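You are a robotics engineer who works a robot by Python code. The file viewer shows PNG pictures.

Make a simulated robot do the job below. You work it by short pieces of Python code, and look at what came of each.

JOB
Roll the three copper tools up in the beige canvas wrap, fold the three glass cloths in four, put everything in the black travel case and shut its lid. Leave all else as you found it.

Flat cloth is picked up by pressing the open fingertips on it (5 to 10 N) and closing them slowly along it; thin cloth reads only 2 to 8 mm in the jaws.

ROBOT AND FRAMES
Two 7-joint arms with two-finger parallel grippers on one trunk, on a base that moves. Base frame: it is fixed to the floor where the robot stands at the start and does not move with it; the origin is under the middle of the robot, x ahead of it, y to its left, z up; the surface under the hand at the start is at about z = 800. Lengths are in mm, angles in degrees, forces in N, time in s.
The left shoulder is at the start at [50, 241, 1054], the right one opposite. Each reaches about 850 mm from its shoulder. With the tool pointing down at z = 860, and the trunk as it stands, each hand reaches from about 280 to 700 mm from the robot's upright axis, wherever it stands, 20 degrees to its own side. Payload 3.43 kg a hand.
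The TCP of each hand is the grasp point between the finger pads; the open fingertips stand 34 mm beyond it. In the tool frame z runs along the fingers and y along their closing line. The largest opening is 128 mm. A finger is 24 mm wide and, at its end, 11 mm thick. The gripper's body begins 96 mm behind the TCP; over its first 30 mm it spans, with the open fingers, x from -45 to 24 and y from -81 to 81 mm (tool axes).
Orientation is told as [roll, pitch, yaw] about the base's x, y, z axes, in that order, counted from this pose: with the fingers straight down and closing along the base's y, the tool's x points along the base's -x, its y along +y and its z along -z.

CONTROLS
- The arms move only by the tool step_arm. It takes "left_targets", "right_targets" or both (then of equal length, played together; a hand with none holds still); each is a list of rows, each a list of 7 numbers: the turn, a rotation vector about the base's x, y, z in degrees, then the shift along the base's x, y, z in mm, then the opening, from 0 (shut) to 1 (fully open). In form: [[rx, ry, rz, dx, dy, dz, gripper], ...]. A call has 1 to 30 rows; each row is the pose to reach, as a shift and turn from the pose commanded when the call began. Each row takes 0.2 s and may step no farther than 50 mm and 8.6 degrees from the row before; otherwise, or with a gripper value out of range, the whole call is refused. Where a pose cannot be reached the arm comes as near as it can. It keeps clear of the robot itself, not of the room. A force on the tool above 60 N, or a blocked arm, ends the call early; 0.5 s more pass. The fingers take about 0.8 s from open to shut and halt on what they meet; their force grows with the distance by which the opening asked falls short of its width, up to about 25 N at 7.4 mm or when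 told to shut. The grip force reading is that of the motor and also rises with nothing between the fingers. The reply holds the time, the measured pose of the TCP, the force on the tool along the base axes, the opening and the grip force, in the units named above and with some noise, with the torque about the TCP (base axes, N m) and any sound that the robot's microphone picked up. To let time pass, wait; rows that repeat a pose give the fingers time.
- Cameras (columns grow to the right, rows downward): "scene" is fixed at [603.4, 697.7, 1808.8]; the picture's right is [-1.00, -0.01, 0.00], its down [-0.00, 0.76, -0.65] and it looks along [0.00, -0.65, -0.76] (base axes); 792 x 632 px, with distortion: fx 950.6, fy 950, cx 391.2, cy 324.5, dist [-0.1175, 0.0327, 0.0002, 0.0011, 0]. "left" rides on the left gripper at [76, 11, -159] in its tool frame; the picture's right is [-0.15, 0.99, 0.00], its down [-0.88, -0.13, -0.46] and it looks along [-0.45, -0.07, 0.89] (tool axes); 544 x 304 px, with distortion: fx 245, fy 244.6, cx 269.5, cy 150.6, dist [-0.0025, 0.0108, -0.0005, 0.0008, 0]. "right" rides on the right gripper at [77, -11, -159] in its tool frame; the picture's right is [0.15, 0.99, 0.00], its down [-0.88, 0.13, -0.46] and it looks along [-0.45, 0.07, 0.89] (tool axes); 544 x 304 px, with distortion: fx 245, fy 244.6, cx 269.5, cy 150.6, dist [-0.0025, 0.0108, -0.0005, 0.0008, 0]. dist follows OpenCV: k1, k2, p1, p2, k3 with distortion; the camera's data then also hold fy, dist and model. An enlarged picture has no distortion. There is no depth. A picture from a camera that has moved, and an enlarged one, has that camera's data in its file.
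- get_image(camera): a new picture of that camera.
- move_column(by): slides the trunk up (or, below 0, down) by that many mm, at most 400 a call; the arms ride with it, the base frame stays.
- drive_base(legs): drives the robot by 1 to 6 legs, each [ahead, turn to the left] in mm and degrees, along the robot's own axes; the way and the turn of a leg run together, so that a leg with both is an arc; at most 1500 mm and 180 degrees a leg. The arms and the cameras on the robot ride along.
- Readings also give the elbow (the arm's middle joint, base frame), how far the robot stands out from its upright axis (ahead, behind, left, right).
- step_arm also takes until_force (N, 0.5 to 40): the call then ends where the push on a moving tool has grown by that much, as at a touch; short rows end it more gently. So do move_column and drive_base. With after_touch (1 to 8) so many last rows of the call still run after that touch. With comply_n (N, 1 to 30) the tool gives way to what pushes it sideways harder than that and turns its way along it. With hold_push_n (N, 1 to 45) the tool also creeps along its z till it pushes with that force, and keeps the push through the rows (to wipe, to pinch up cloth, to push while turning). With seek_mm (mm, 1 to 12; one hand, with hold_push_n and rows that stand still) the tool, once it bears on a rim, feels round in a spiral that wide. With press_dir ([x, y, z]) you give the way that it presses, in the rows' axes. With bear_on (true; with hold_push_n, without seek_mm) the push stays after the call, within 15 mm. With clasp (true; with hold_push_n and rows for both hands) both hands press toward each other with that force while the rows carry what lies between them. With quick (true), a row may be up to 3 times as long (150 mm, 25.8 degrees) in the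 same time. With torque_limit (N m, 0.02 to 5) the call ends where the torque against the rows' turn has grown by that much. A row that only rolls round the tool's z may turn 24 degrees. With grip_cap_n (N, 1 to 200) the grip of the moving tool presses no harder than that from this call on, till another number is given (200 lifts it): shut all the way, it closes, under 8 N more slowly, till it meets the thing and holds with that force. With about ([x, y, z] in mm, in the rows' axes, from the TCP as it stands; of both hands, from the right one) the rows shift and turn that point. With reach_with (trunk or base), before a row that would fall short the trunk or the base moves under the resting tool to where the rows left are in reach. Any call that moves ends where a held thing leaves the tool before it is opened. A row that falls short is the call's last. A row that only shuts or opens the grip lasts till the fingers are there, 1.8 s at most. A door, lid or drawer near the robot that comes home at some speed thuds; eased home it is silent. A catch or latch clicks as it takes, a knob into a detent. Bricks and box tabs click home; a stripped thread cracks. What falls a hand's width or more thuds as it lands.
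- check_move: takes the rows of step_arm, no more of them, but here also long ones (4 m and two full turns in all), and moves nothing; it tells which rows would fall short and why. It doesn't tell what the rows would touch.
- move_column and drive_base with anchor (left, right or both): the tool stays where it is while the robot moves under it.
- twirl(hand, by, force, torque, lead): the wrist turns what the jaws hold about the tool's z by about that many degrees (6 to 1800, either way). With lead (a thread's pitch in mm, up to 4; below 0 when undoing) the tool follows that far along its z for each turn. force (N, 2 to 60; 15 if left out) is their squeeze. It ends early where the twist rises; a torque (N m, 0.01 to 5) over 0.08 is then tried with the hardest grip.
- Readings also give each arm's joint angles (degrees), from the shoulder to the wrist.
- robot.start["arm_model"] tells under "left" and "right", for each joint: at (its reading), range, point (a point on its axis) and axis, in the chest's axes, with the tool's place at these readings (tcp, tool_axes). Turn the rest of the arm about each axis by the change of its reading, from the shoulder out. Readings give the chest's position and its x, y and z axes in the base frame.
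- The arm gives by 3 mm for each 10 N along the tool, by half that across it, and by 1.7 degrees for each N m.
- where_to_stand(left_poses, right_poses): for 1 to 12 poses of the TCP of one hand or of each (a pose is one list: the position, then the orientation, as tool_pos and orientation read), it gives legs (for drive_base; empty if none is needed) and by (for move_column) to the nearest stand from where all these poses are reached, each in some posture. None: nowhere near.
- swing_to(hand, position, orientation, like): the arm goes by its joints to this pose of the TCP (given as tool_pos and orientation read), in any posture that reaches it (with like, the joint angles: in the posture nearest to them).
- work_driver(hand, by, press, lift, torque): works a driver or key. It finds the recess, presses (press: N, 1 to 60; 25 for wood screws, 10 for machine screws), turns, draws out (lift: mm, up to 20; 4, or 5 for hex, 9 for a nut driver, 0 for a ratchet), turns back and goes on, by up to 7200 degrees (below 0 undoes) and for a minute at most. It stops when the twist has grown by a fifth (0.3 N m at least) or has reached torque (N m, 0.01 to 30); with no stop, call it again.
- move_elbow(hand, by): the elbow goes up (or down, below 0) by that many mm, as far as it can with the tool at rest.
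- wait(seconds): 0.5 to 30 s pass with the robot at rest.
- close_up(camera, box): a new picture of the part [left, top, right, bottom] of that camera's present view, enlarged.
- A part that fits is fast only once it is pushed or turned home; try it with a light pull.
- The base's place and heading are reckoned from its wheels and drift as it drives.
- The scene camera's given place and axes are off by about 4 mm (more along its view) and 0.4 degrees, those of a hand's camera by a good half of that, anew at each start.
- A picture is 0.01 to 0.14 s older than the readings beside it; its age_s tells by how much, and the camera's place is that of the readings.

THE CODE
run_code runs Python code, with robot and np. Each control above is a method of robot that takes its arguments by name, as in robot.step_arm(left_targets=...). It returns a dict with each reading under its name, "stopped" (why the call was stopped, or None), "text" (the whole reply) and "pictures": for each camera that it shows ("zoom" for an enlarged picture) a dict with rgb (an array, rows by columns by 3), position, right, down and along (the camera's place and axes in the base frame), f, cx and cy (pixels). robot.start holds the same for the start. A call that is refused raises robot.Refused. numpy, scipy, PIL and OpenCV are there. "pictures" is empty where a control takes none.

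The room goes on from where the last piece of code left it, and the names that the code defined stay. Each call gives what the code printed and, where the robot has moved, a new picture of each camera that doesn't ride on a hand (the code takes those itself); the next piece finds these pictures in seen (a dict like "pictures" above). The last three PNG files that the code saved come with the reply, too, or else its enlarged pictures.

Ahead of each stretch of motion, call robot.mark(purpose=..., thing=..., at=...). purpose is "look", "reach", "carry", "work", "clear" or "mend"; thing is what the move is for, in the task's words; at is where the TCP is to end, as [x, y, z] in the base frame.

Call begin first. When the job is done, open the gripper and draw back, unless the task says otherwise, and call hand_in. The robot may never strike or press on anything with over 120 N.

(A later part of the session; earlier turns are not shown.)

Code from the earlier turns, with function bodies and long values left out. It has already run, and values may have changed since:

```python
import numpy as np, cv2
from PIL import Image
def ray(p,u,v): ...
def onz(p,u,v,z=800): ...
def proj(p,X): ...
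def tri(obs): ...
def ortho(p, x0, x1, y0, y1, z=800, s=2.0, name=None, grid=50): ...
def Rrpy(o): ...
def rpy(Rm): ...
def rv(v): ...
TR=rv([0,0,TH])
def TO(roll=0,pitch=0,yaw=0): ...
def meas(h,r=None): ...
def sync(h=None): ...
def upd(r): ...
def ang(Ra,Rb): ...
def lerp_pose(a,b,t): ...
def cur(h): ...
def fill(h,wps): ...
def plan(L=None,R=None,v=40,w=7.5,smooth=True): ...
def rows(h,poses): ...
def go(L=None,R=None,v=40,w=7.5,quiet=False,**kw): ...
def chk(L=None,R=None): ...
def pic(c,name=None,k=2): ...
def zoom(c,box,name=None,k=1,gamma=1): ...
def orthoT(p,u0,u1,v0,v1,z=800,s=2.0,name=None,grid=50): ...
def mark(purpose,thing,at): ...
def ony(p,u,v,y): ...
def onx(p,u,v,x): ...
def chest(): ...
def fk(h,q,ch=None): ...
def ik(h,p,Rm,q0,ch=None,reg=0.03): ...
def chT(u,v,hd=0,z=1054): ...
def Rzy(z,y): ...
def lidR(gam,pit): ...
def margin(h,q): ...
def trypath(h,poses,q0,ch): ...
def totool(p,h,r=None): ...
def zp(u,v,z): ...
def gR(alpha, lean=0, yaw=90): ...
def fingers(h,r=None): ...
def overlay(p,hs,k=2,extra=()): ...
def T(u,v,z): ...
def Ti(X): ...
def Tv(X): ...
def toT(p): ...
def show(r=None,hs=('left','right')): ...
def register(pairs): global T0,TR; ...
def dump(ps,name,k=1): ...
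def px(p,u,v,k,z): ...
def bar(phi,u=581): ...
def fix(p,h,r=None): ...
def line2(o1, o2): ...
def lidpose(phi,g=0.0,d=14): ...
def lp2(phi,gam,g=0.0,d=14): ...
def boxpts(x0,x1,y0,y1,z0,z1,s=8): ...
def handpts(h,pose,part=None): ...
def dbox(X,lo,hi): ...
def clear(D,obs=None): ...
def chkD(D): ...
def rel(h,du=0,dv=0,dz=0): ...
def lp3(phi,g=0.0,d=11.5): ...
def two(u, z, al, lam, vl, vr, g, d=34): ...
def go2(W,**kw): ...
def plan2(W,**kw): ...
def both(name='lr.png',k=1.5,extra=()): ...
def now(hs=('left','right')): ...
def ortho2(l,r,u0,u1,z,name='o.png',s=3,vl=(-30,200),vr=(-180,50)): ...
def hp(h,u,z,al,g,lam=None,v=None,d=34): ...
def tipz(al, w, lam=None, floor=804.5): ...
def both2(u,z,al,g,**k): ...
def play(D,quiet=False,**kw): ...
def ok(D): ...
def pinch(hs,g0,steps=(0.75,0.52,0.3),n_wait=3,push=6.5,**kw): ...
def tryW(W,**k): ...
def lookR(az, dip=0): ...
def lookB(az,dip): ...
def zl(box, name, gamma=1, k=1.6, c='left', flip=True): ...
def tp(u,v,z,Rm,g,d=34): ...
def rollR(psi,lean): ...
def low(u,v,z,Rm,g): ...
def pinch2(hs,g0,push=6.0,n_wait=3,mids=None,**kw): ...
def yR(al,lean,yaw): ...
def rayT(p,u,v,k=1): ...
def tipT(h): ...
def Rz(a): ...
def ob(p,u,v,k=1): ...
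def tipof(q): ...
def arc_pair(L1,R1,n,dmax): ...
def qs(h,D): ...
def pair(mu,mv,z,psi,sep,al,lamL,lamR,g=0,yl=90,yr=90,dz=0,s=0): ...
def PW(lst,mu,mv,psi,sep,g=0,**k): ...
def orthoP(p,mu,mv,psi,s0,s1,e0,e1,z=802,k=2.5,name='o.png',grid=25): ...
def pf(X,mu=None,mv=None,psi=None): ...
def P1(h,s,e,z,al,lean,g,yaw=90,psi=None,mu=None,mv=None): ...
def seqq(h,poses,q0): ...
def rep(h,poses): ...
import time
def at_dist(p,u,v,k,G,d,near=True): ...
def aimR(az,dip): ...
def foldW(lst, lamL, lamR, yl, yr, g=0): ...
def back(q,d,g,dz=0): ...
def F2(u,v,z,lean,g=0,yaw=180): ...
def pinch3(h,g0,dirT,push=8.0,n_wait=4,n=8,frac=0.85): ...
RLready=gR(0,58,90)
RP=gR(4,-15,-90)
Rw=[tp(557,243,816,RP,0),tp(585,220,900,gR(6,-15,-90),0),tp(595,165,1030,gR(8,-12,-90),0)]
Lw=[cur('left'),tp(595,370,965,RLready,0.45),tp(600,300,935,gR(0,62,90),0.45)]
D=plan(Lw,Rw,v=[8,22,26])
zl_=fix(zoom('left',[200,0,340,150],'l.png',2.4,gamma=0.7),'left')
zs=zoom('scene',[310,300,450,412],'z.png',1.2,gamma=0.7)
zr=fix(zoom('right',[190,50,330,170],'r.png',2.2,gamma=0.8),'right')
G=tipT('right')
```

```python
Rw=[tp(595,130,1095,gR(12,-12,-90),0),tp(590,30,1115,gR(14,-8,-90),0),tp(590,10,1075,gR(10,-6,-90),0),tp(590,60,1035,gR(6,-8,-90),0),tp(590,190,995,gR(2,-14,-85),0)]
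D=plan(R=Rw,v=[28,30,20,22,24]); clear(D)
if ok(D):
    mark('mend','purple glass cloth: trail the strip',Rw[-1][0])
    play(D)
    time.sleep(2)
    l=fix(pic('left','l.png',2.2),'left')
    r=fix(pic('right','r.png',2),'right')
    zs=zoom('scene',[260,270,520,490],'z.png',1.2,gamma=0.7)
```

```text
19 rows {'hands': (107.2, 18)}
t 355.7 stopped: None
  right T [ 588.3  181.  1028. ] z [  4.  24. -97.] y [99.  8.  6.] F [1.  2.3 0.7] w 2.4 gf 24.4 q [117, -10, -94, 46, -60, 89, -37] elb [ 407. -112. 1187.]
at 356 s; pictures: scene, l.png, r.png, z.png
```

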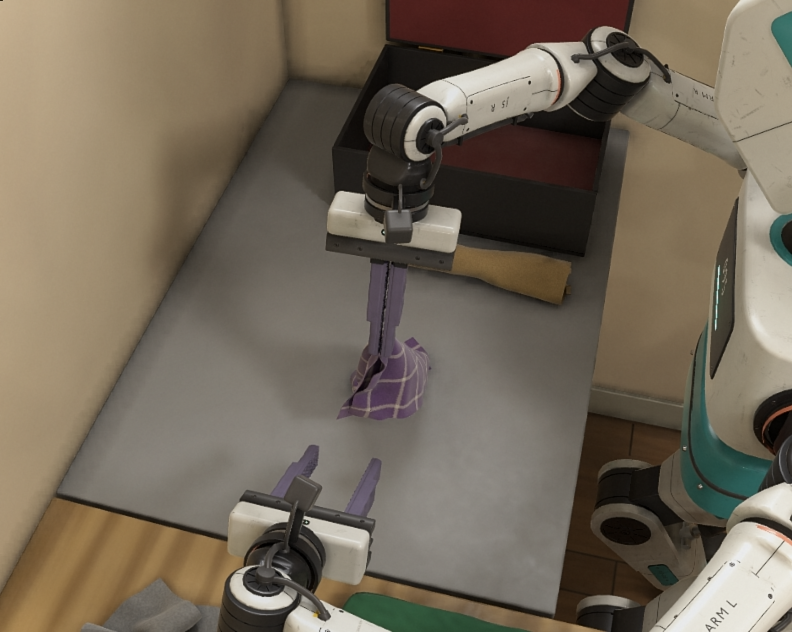

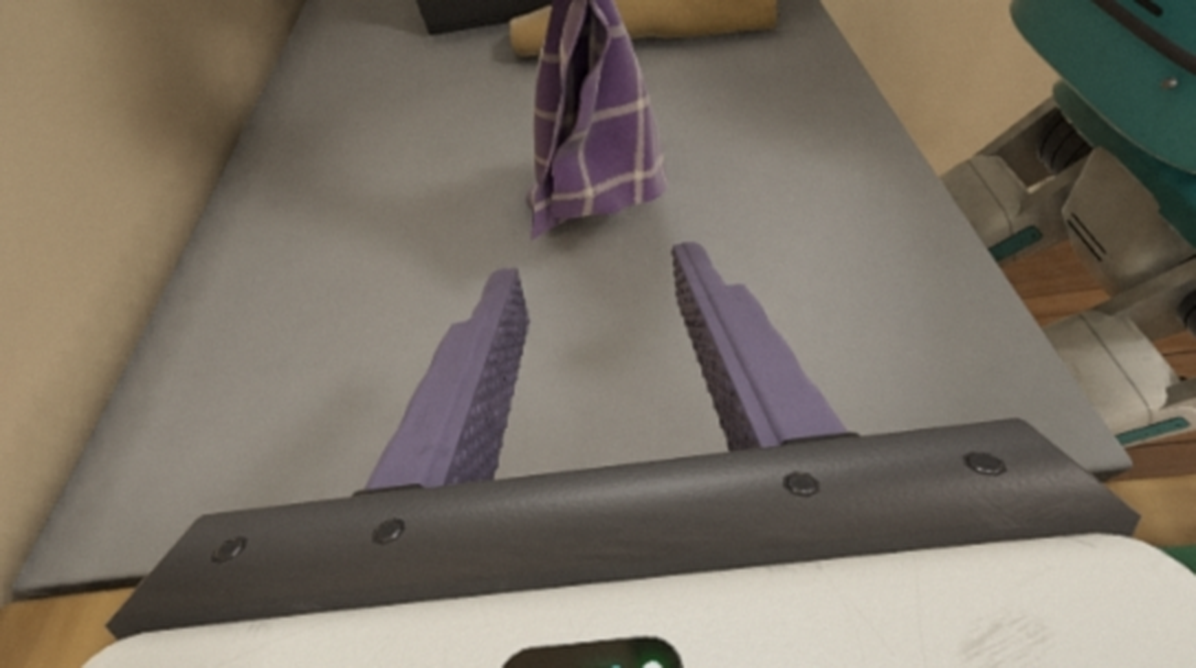

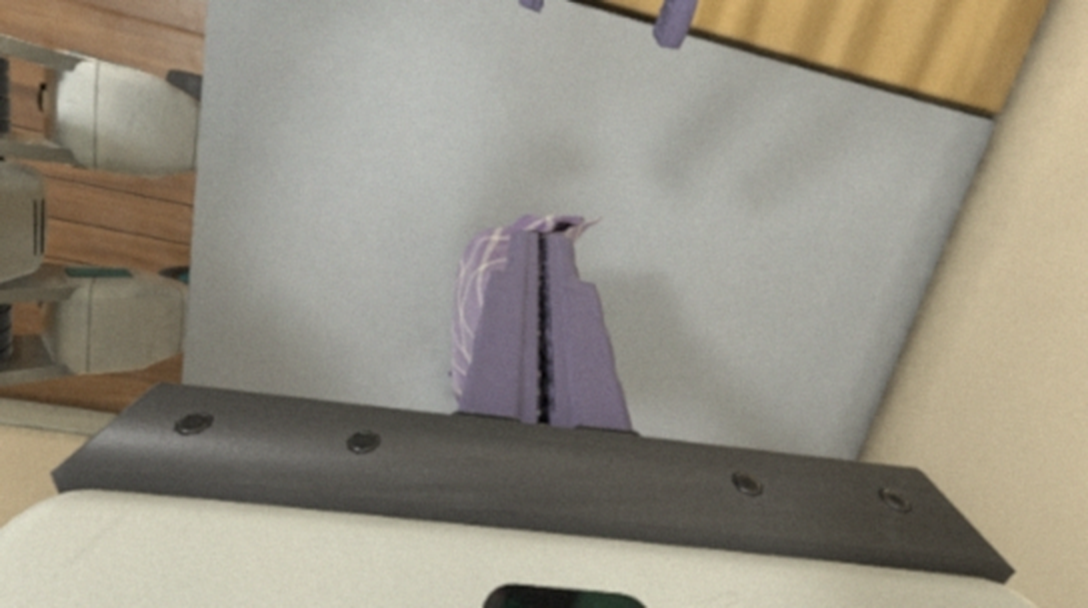

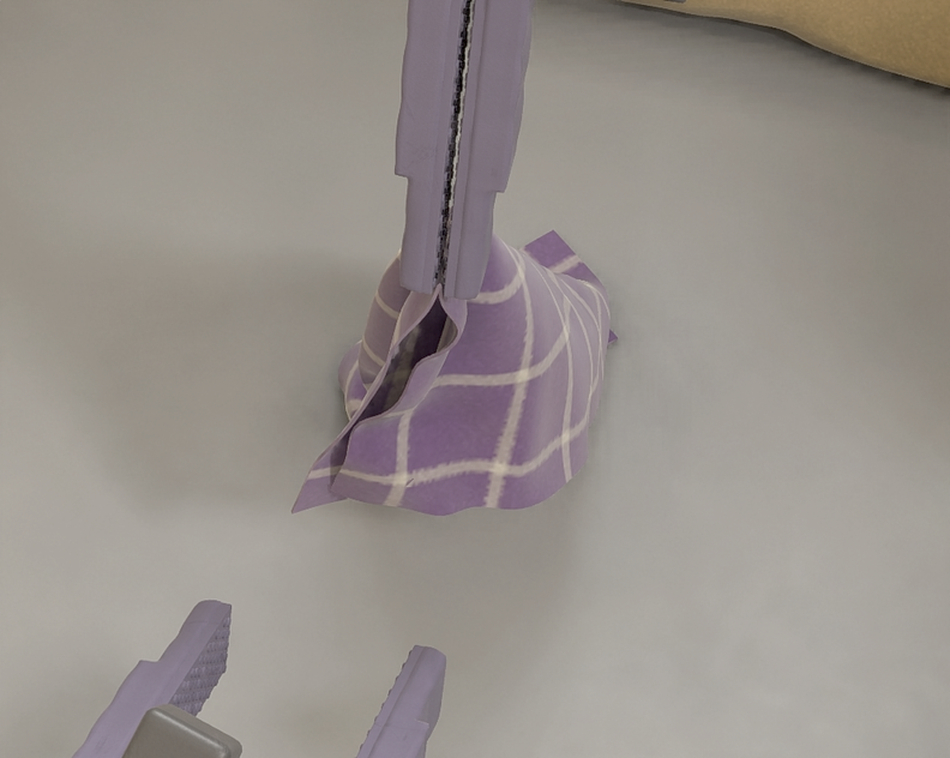

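```python
RRq=gR(2,-12,-48)
RLq=aimR(-118,30)
Rw=[tp(525,195,1008,RRq,0)]
Lw=[tp(578,285,915,RLq,0.3)]
D=plan(Lw,Rw,v=18,w=6); clear(D)
if ok(D):
    mark('mend','purple glass cloth: its two free corners',Lw[-1][0])
    play(D)
    time.sleep(2)
    zl_=fix(zoom('left',[170,0,390,150],'l.png',2.2,gamma=0.8),'left')
    zr=fix(zoom('right',[190,50,350,170],'r.png',2.2,gamma=0.8),'right')
    zs=zoom('scene',[330,330,510,474],'z.png',1.2,gamma=0.7)
```

```text
7 rows {'hands': (108.1, 1)}
t 358.5 stopped: None
  left T [591.8 312.5 932.4] z [-40. -77. -50.] y [-88.  47.   0.] F [ 0.1 -1.8 -1.5] w 37.9 gf 0.1 q [89, 42, -87, 44, -34, 112, -103] elb [ 386.  486. 1049.]
  right T [ 524.   187.2 1041.2] z [  3.  21. -98.] y [74. 66. 16.] F [-0.4  2.7 -1.1] w 2.4 gf 24.6 q [119, -7, -88, 62, -62, 90, -61] elb [ 405. -131. 1201.]
at 360 s; pictures: scene, l.png, r.png, z.png
```

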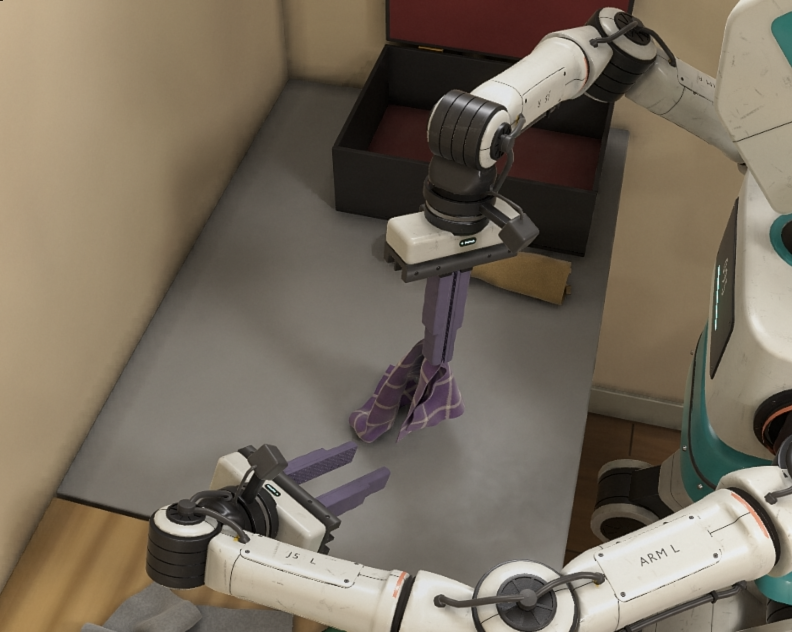

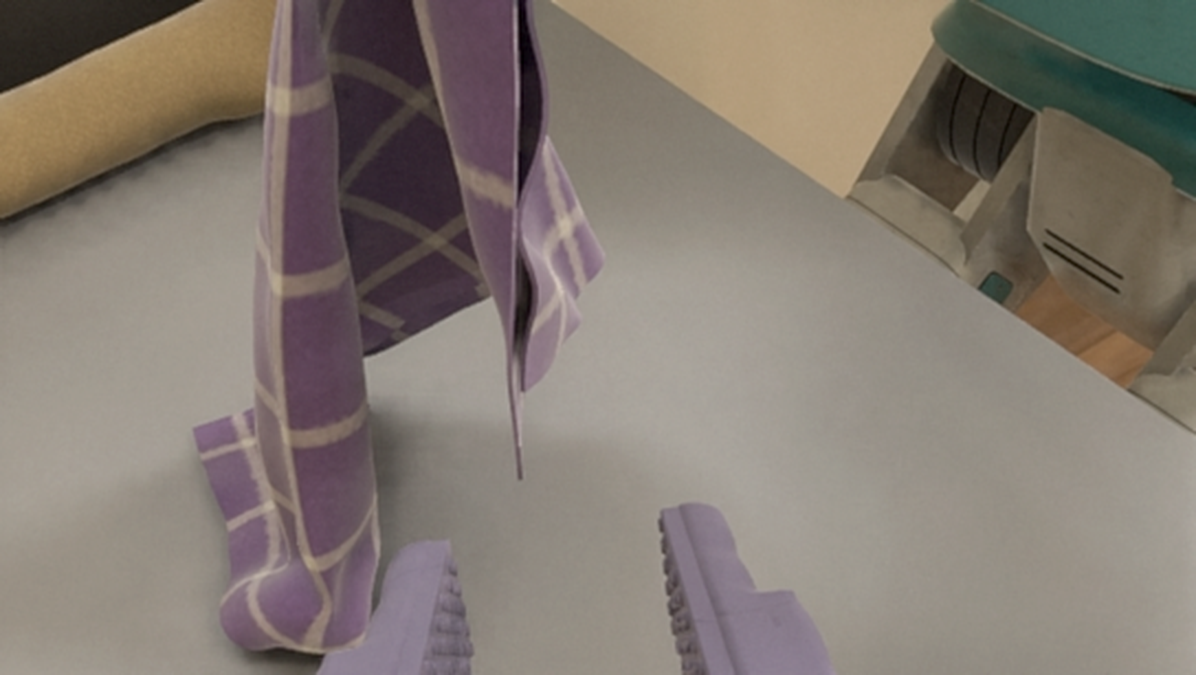

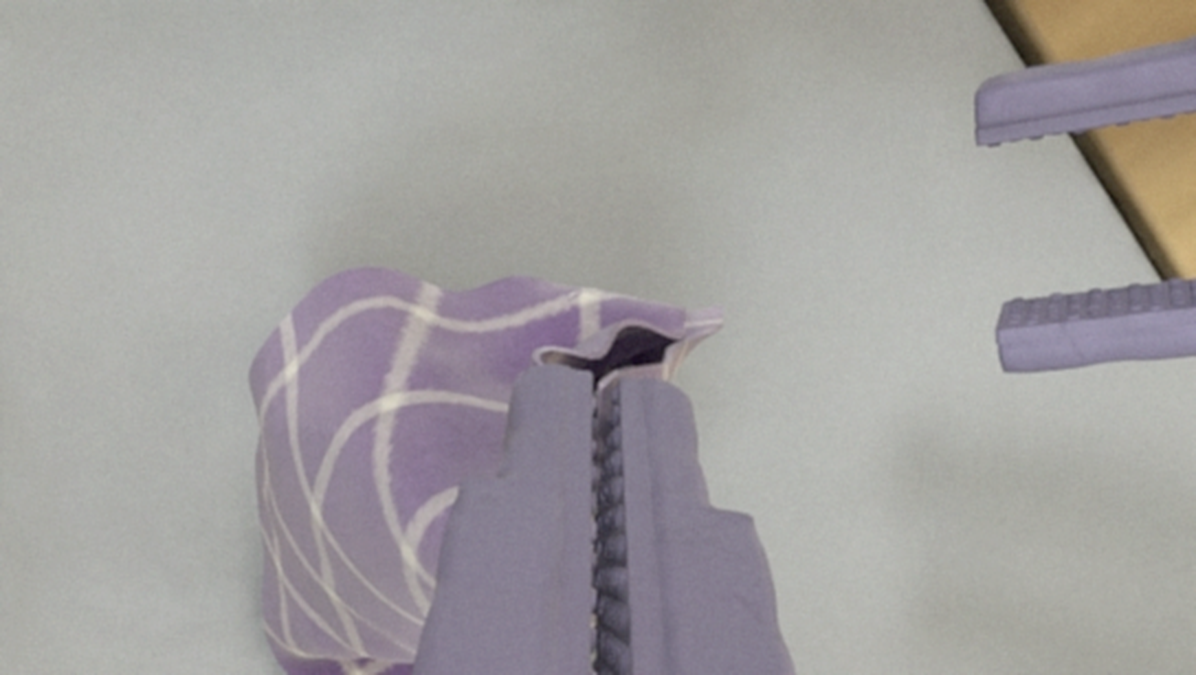

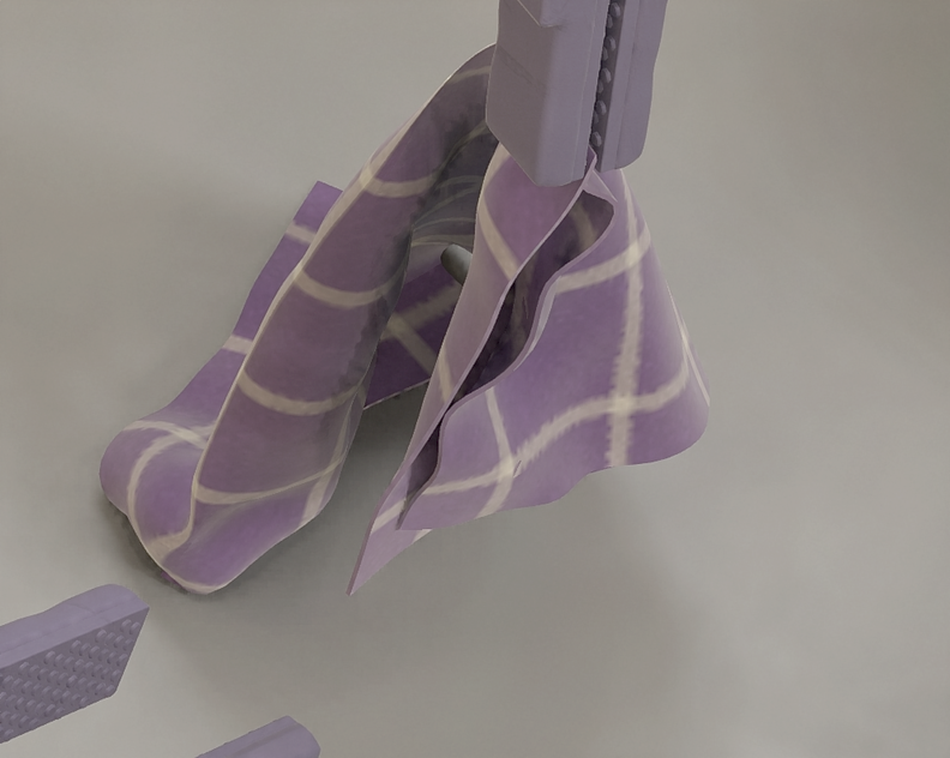

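```python
A_,e=tri([ob(zl_,520,480,2.2),ob(zs,350,596,1.2),ob(zr,721,310,2.2)]); print(A_,e)
D_,e=tri([ob(zl_,526,391,2.2),ob(zs,399,529,1.2),ob(zr,684,308,2.2)]); print(D_,e)
S_,e=tri([ob(zl_,560,300,2.2),ob(zs,507,470,1.2),ob(zr,590,298,2.2)]); print(S_,e)
Rm=aimR(-121,24); Rt=TR.T@Rm
tgt=D_+Rt[:,2]*19+Rt[:,0]*8; print(tgt, (A_-tgt)@Rt, (S_-tgt)@Rt)
Lw=[tp(*(tgt-Rt[:,2]*50),Rm,0.25),tp(*tgt,Rm,0.25)]
D=plan(L=Lw,v=18); clear(D); o=ok(D); print(o)
```

```text
[561.2 232.7 887.9] [1.9, 2.0, 0.4]
[551.4 224.5 904.3] [1.8, 2.9, 1.5]
[532.2 209.5 911.6] [2.8, 3.6, 1.1]
[540.7 206.8 903.9] [-27.9  -4.2 -23.4] [ 7.9  8.7 -1.2]
6 rows {'hands': (87.1, 5)}
True
at 360 s; pictures: scene
```

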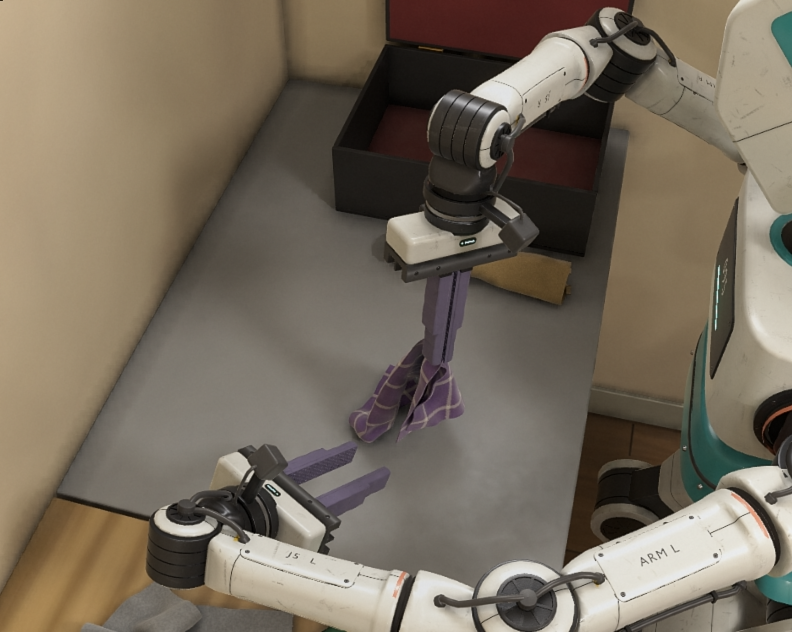

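```python
import inspect
print(tipT('left'),tipT('right'))
```

```text
[578.1 286.5 915.4] [ 525.2  194.1 1007.9]
at 360 s; pictures: none, as the robot has not moved
```

```python
l,r=both('lr.png',k=2)
s=pic('scene','scene.png',1.5)
```

```text
at 360 s; pictures: scene.png
```

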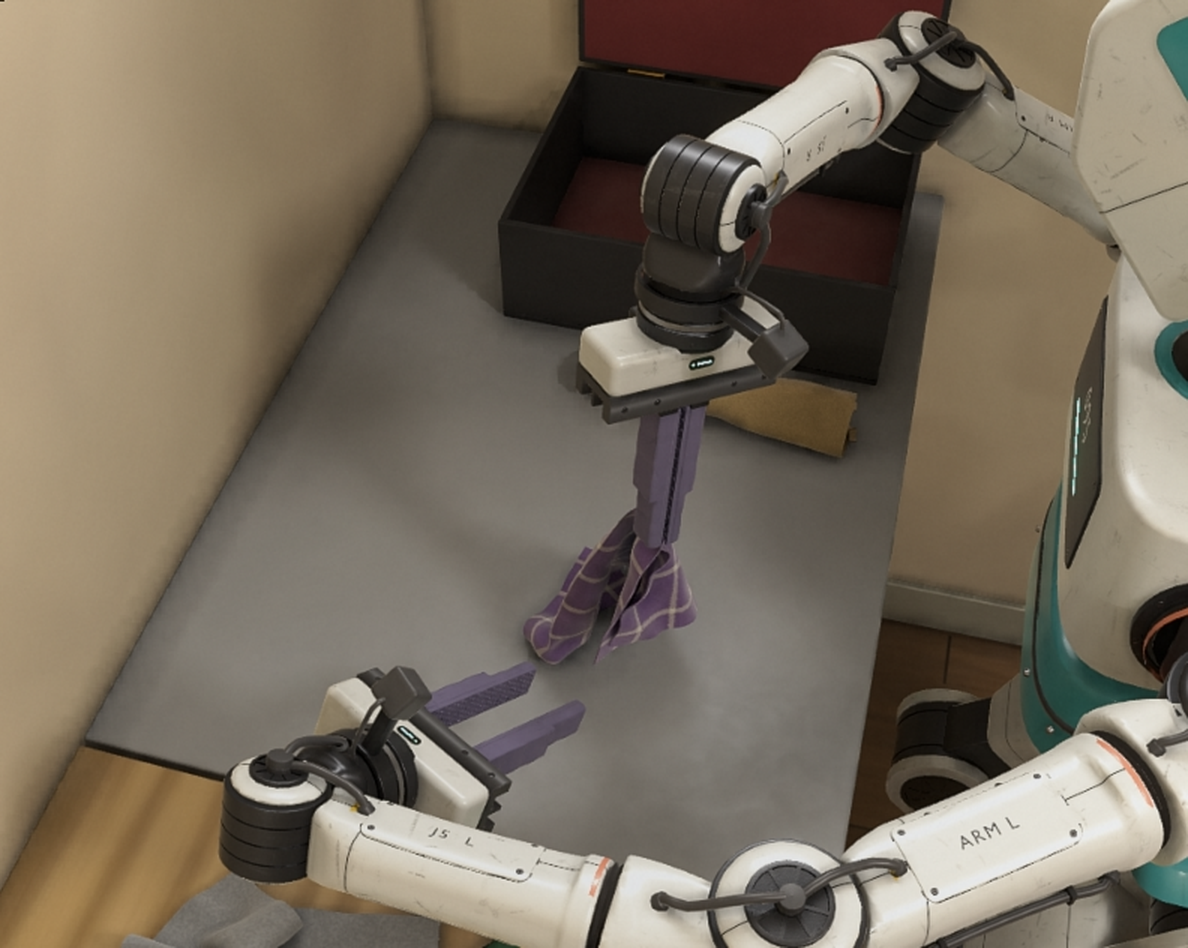

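View lr.png

```text
The path lr.png is not an absolute path, it should start with `/`. Maybe you meant /lr.png?
```

```python
import os; print(os.getcwd())
print({h:len(D[h]) for h in D}, tipof(D['left'][-1]))
l,r=both('lr.png',k=2,extra=[T(561,233,888),T(551,225,904),T(540.7,206.8,903.9)])
```

```text
/workdir/runs/start0
{'left': 6} [540.7 206.8 903.9]
at 360 s; pictures: none, as the robot has not moved
```

View /workdir/runs/start0/lr.png

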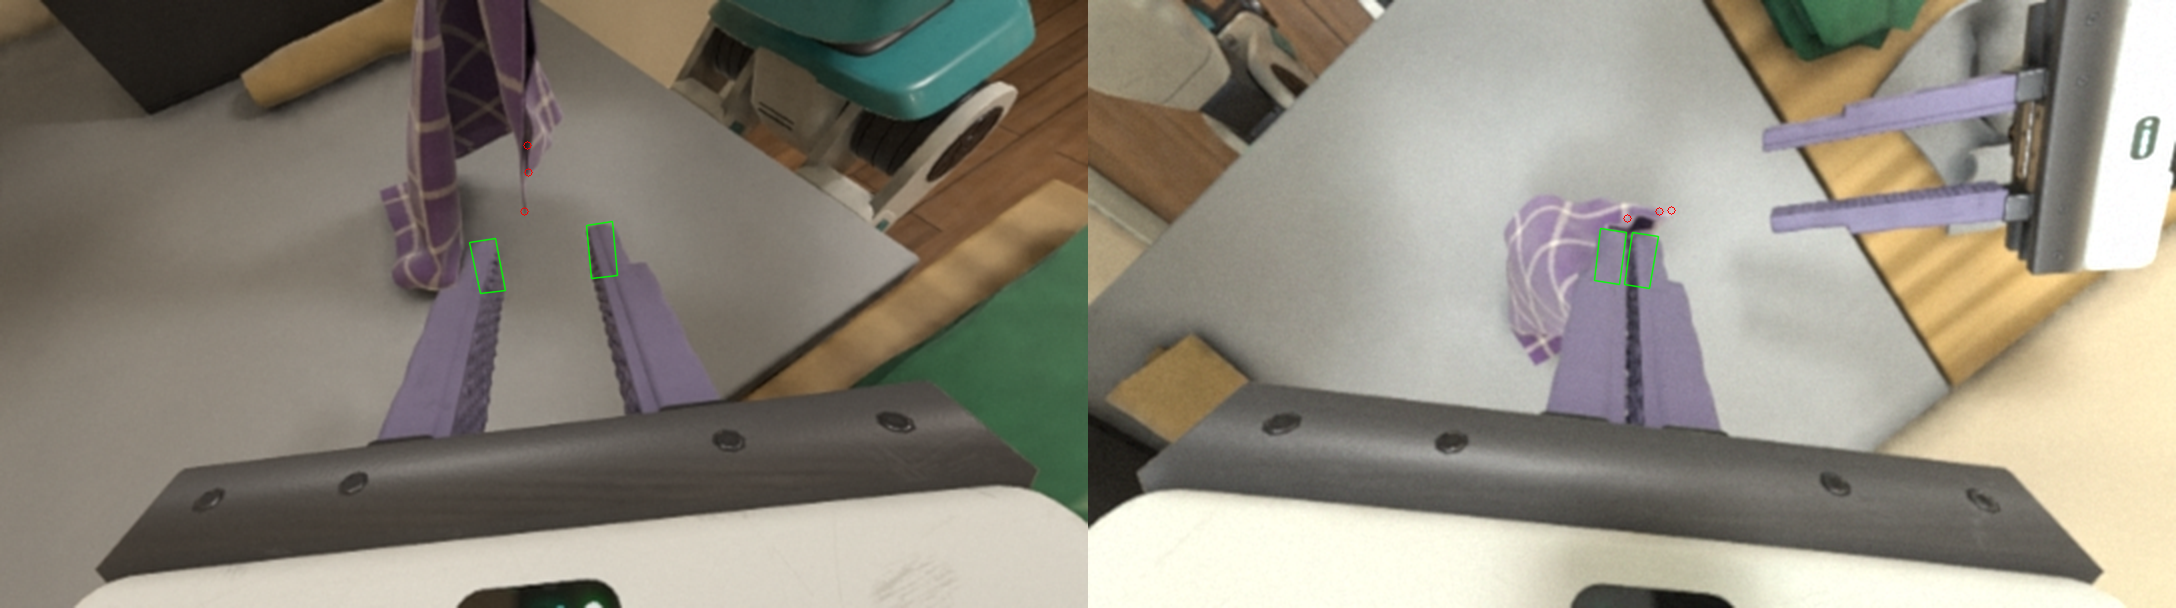

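```python
mark('reach','purple glass cloth, the two free corners',D['left'][-1][0])
r=play(D)
l,r_=both('lr.png',k=2)
z1=zoom('left',[200,40,350,170],'z1.png',1.5)
z2=zoom('scene',[330,330,490,480],'z2.png',1.2)
dump([np.array(Image.open('z1.png')),np.array(Image.open('z2.png'))],'z.png')
```

```text
t 361.4 stopped: None
  left T [556.  234.8 918.4] z [-46. -79. -41.] y [-86.  51.   0.] F [-0.7 -1.3 -0.5] w 32.1 gf 0.0 q [84, 45, -87, 64, -28, 99, -97] elb [ 376.  499. 1032.]
at 361 s; pictures: scene, z1.png, z2.png, z.png
```

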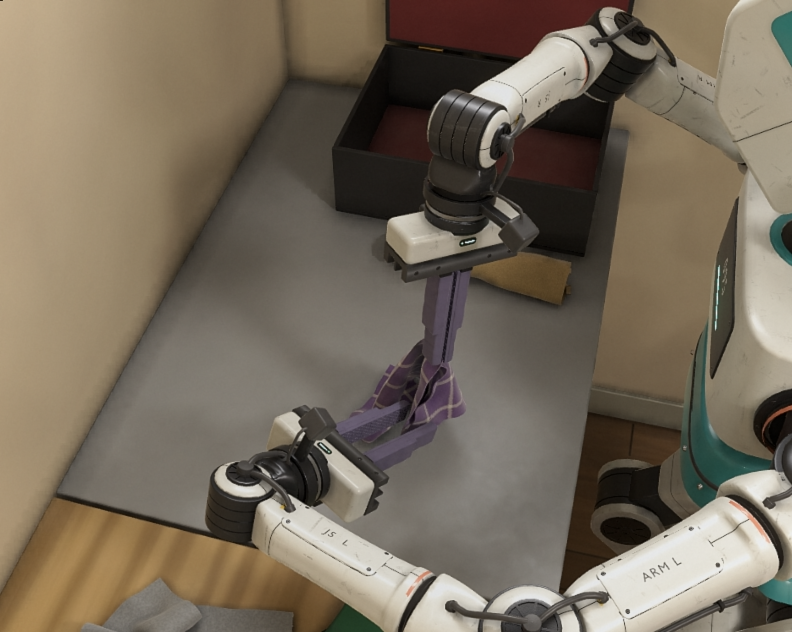

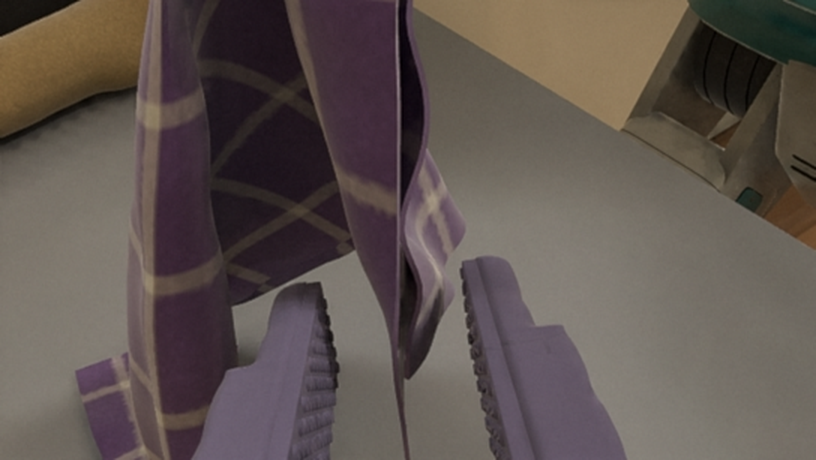

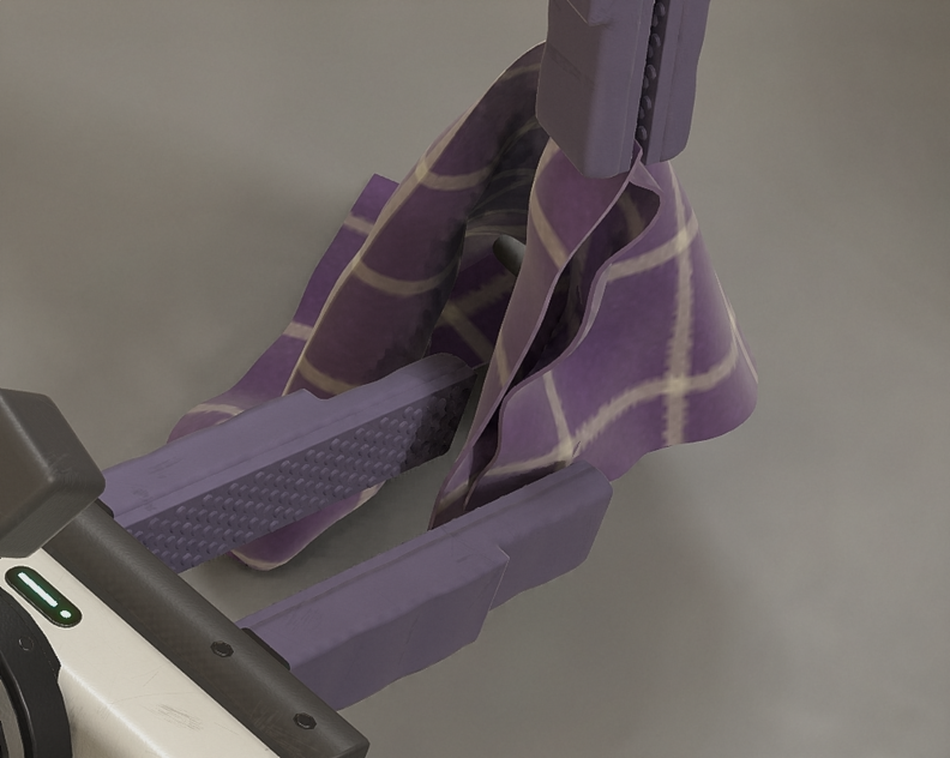

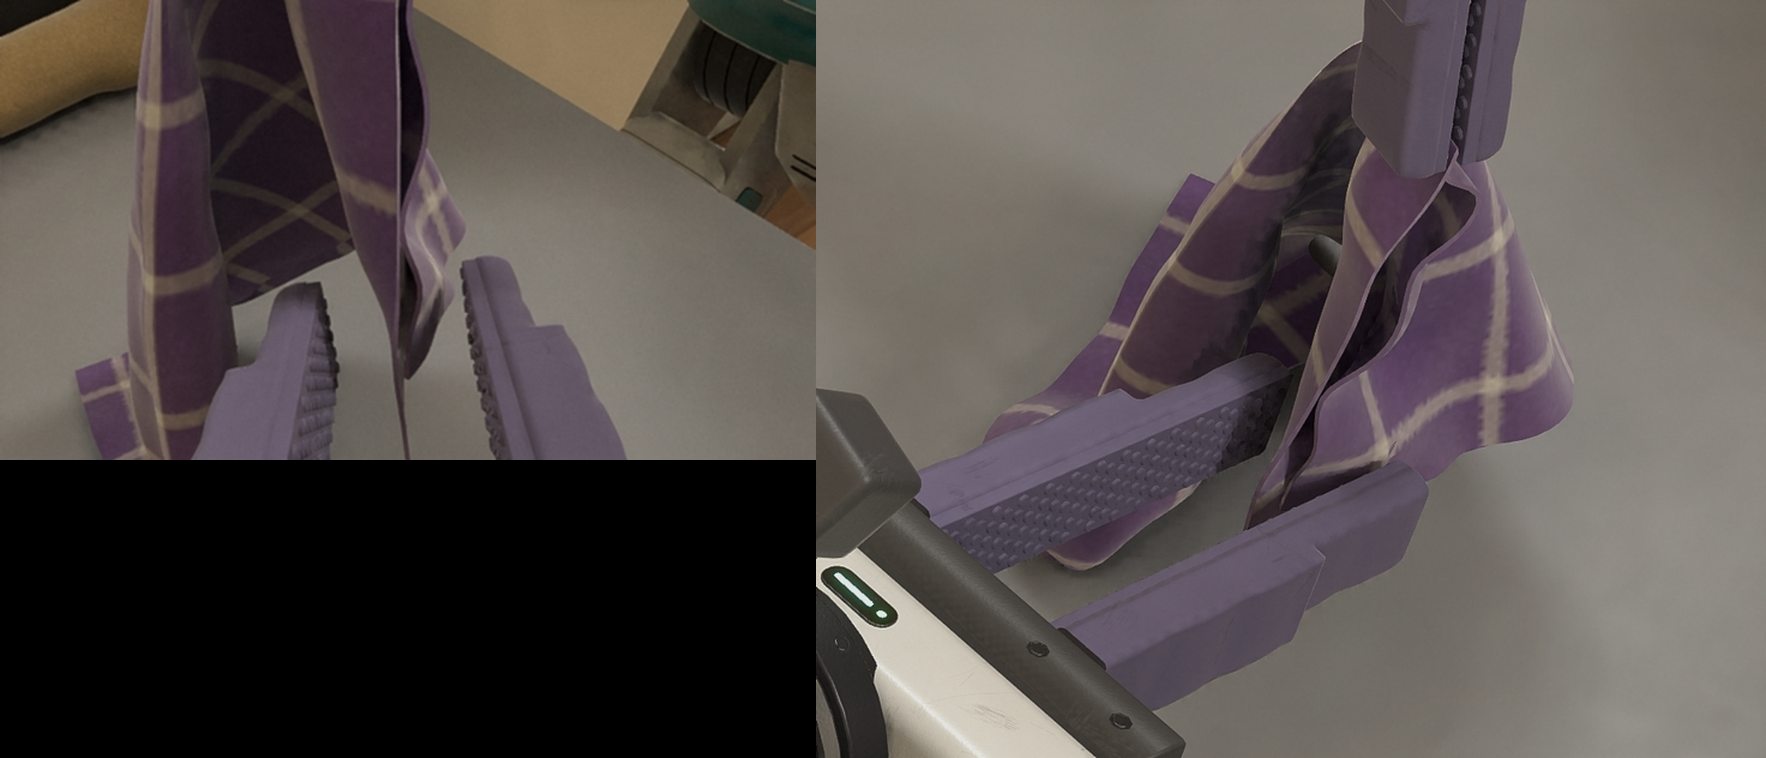

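```python
c=cur('left')
r=go(L=[(c[0],c[1],g) for g in (0.1,0,0,0)])
l,r_=both('lr.png',k=2)
z1=zoom('left',[200,40,350,170],'z1.png',1.5)
z2=zoom('scene',[330,330,490,480],'z2.png',1.2)
dump([np.array(Image.open('z1.png')),np.array(Image.open('z2.png'))],'z.png')
for f in ('z1.png','z2.png'): os.remove(f)
```

```text
t 368.1 stopped: None
  left T [555.9 235.2 918.2] z [-47. -78. -41.] y [-86.  51.   0.] F [-2.2 -2.6 -1.4] w 2.7 gf 25.0 q [84, 44, -87, 63, -28, 100, -97] elb [ 376.  498. 1031.]
at 368 s; pictures: scene, z.png
```

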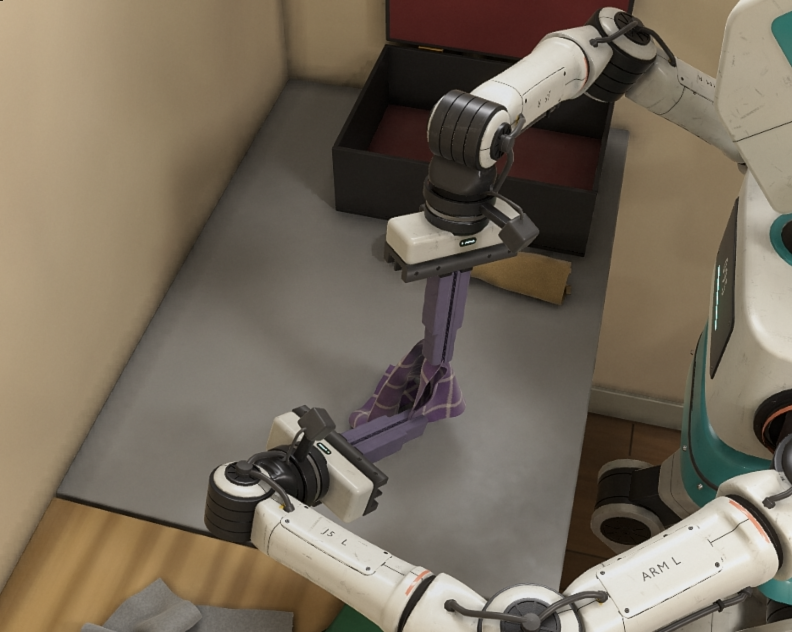

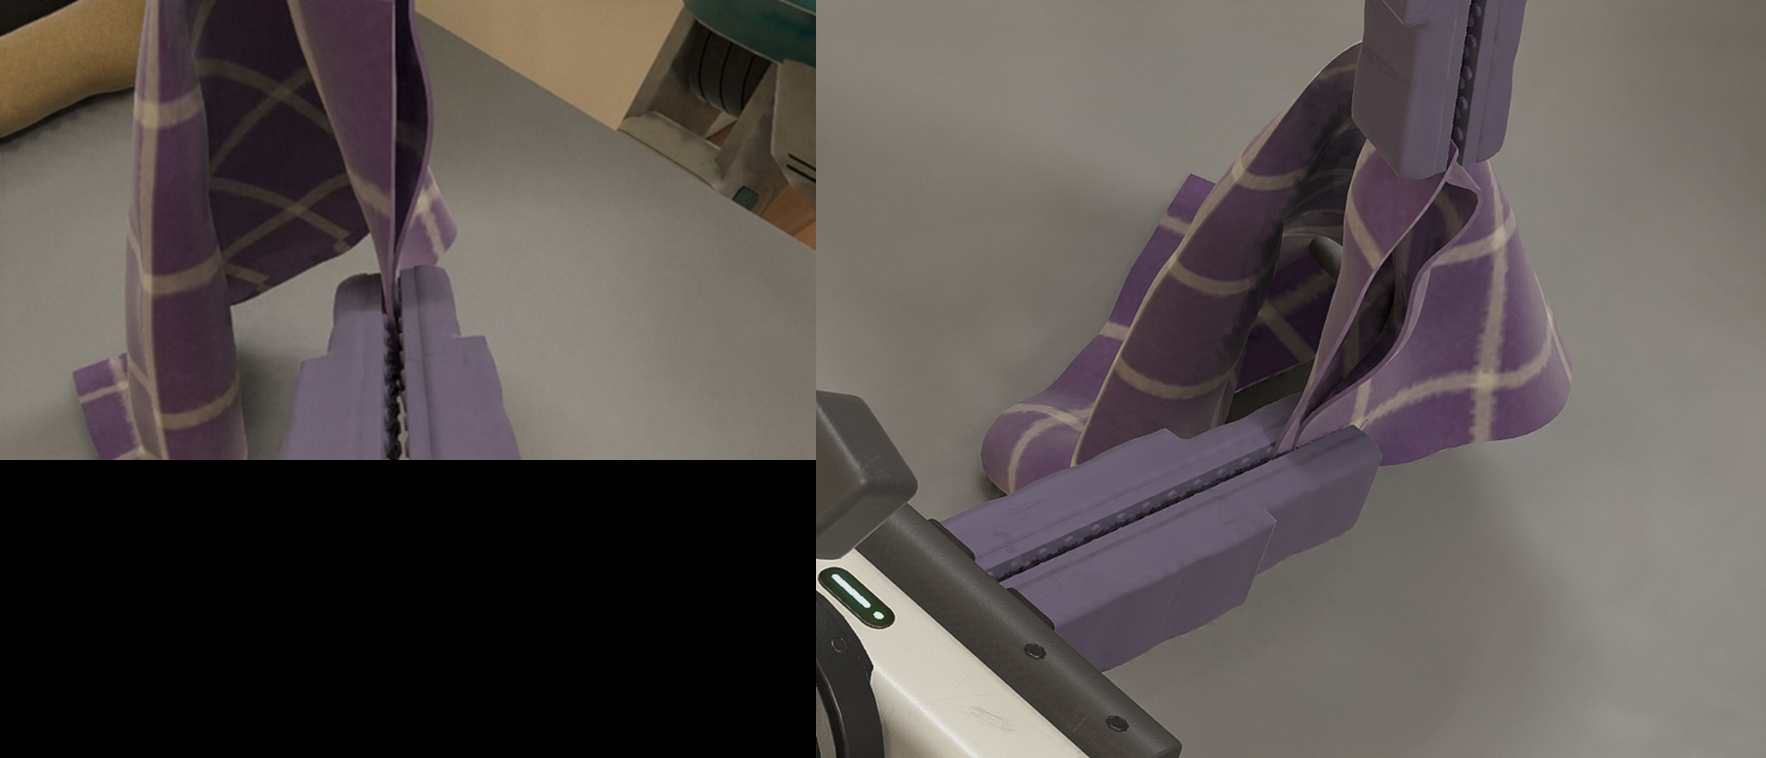

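```python
print(np.linalg.norm(tipT('left')-tipT('right')))
for mv in (265,250):
  for psi in (90,100):
    L1,R1=pair(690,mv,1115,psi,106,18,10,52,0,yl=90,yr=-90)
    D=arc_pair(L1,R1,16,4)
    print(mv,psi,ok(D)); clear(D); qs('left',D); qs('right',D)
print(Tv(L1[1][:,0]),Tv(R1[1][:,0]))
```

```text
105.71200084353868
265 90 True
16 rows {'hands': (82.4, 6)}
left 0.0 16.1 [127.  32. -97.  51. -70.  99. -69.] [ 361.  444. 1216.]
right 0.0 17.4 [109.   3. -78.  46. -57.  65. -54.] [ 429. -183. 1158.]
right hand would fall short: row 16 (row 16: the arm is stretched; short by 13.0 mm and 3.0 degrees; the last pose is in reach with the trunk moved by 50.0 mm; with reach_with the robot looks for a place from which the rows are in reach)
265 100 False
16 rows {'hands': (81.3, 6)}
left 0.0 17.0 [129.  34. -98.  58. -72.  98. -55.] [ 352.  453. 1219.]
right 3.8 5.5 [111. -14. -74.   8. -51.  82. -80.] [ 413.  -95. 1164.]
250 90 True
16 rows {'hands': (82.4, 6)}
left 0.0 16.5 [127.  31. -97.  52. -69.  98. -67.] [ 363.  439. 1218.]
right 0.0 17.6 [109.   6. -78.  48. -57.  65. -54.] [ 429. -198. 1157.]
250 100 True
16 rows {'hands': (81.3, 6)}
left 0.0 17.1 [129.  33. -98.  59. -71.  98. -53.] [ 355.  447. 1221.]
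right 1.3 5.9 [111. -12. -74.   8. -51.  84. -81.] [ 415. -103. 1164.]
[ 0.1 -1.   0.2] [-0.3  0.6  0.7]
at 368 s; pictures: scene
```

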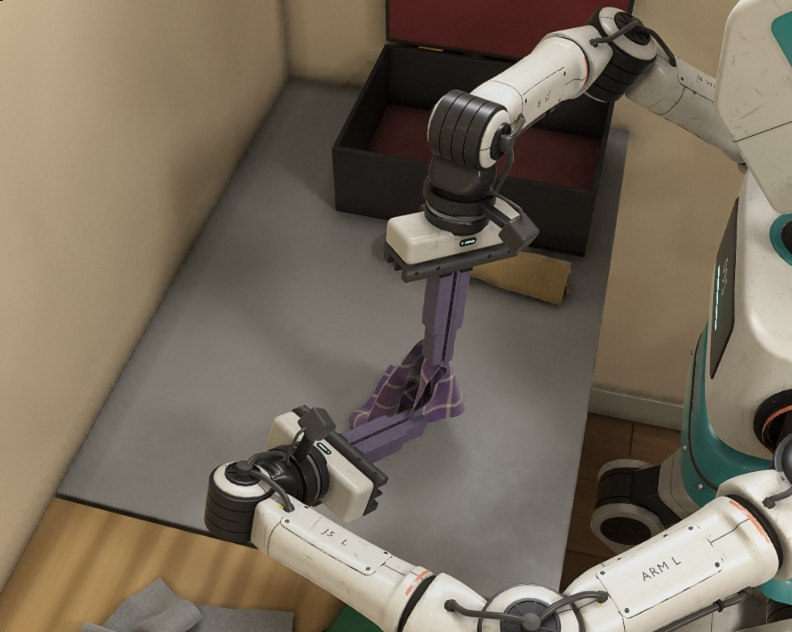

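```python
PSI,MU,MV=90,690,262
K=dict(yl=90,yr=-90)
W=PW([(0,1115,18,10,52),(0,1045,20,10,52),(-62,980,18,10,50),(-130,912,14,10,50),(-195,858,10,10,50),(-225,845,5,10,50),(-160,885,0,10,50),(-80,885,-8,10,50),(-20,845,-12,10,50),(0,820,-13,10,50)],MU,MV,PSI,106,**K)
rep('left',[w[0] for w in W]); rep('right',[w[1] for w in W])
D=plan2(W); print(ok(D)); clear(D)
```

```text
l [ 690.  315. 1115.] 0.0 16 [127, 32, -98, 51, -69, 99, -68] [ 361.  443. 1217.]
   l [ 690.  315. 1045.] 0.0 22 [123, 42, -99, 70, -72, 88, -62] [ 349.  487. 1184.]
   l [628. 315. 980.] 0.0 29 [122, 54, -101, 93, -74, 84, -52] [ 313.  535. 1155.]
   l [560. 315. 912.] 0.0 33 [120, 64, -104, 111, -77, 81, -44] [ 279.  566. 1126.]
   l [495. 315. 858.] 0.0 20 [117, 72, -107, 124, -80, 79, -39] [ 248.  585. 1101.]
   l [465. 315. 845.] 0.0 18 [117, 73, -108, 126, -77, 81, -38] [ 243.  587. 1097.]
   l [530. 315. 885.] 0.0 28 [116, 60, -106, 104, -68, 87, -46] [ 300.  554. 1126.]
   l [610. 315. 885.] 0.0 20 [110, 42, -106, 71, -63, 95, -60] [ 374.  487. 1130.]
   l [670. 315. 845.] 0.0 15 [100, 24, -106, 37, -63, 100, -76] [ 428.  406. 1099.]
   l [690. 315. 820.] 1.2 6 [94, 10, -107, 8, -63, 104, -90] [ 449.  332. 1067.]
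   r [ 690.  209. 1115.] 0.0 20 [109, 3, -78, 46, -57, 65, -54] [ 429. -186. 1158.]
   r [ 690.  209. 1045.] 0.0 30 [102, 9, -81, 60, -61, 55, -53] [ 438. -218. 1122.]
   r [628. 209. 980.] 0.0 37 [101, 17, -89, 83, -69, 44, -37] [ 433. -261. 1111.]
   r [560. 209. 912.] 0.0 43 [99, 22, -97, 99, -79, 34, -22] [ 428. -284. 1100.]
   r [495. 209. 858.] 0.0 33 [97, 23, -102, 111, -95, 28, -3] [ 427. -291. 1086.]
   r [465. 209. 845.] 0.0 30 [96, 23, -103, 114, -95, 28, 1] [ 428. -291. 1079.]
   r [530. 209. 885.] 0.0 38 [91, 21, -90, 97, -72, 42, -23] [ 432. -282. 1059.]
   r [610. 209. 885.] 0.0 34 [86, 11, -83, 67, -58, 59, -41] [ 444. -230. 1036.]
   r [670. 209. 845.] 0.1 18 [83, -5, -80, 29, -54, 72, -60] [ 443. -143. 1022.]
   r [690. 209. 820.] 7.8 6 [83, -14, -79, 8, -53, 76, -70] [ 431.  -91. 1021.]
right hand would fall short: row 30 (row 30: the arm is stretched; short by 17.0 mm and 0.0 degrees; no clear posture reaches the last pose from here; it does with the base 100.0 mm ahead and 0.0 to the left; it does with the tool turned by [-5.0, -9.0, -11.0] degrees about the base axes; with reach_with the robot looks for a place from which the rows are in reach)
False
30 rows {'hands': (57.0, 4), 'lf-table': (15.5, 29), 'rf-table': (8.6, 29)}
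at 368 s; pictures: scene
```

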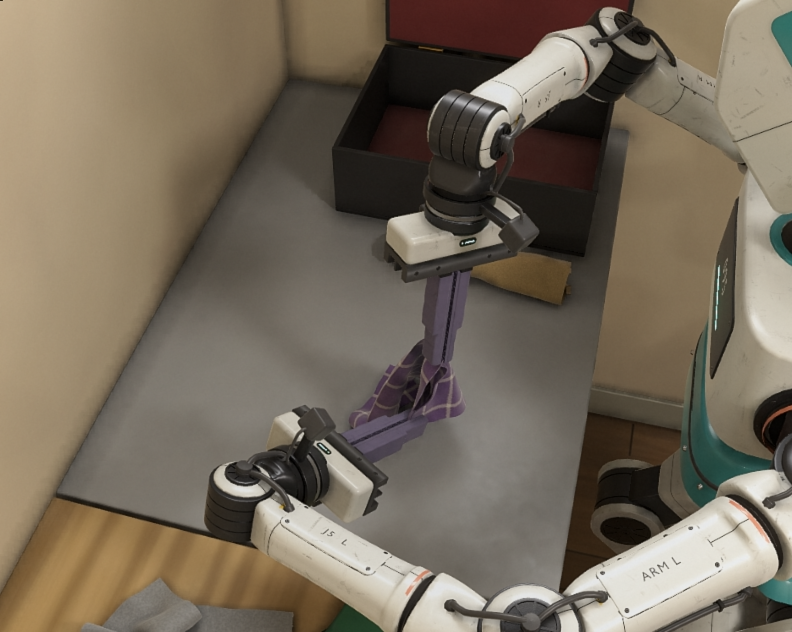

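```python
PSI,MU,MV=90,655,262
L1,R1=pair(MU+15,MV,1112,PSI,106,22,10,52,0,**K)
D=arc_pair(L1,R1,14,4)
if ok(D):
    mark('work','purple glass cloth, spread for the second fold',L1[0])
    r=play(D)
time.sleep(2)
l,r_=both('lr.png',k=2)
z2=zoom('scene',[230,300,450,520],'z2.png',1.2)
```

```text
! right off by 3.1 [-1.2  2.5  1.4] 0.9 deg
t 371.4 stopped: None
  left T [ 657.6  319.8 1143. ] z [ 37. -17. -91.] y [-93.  -0. -38.] F [ 1.6 -7.1 -3.3] w 2.7 gf 25.1 q [127, 40, -93, 67, -73, 96, -61] elb [ 341.  480. 1204.]
  right T [ 660.9  184.7 1132.8] z [ 23.  80. -56.] y [92. -0. 38.] F [-1.2 10.8  1.1] w 2.4 gf 24.8 q [109, 10, -80, 61, -60, 57, -49] elb [ 427. -220. 1158.]
at 373 s; pictures: scene, z2.png
```

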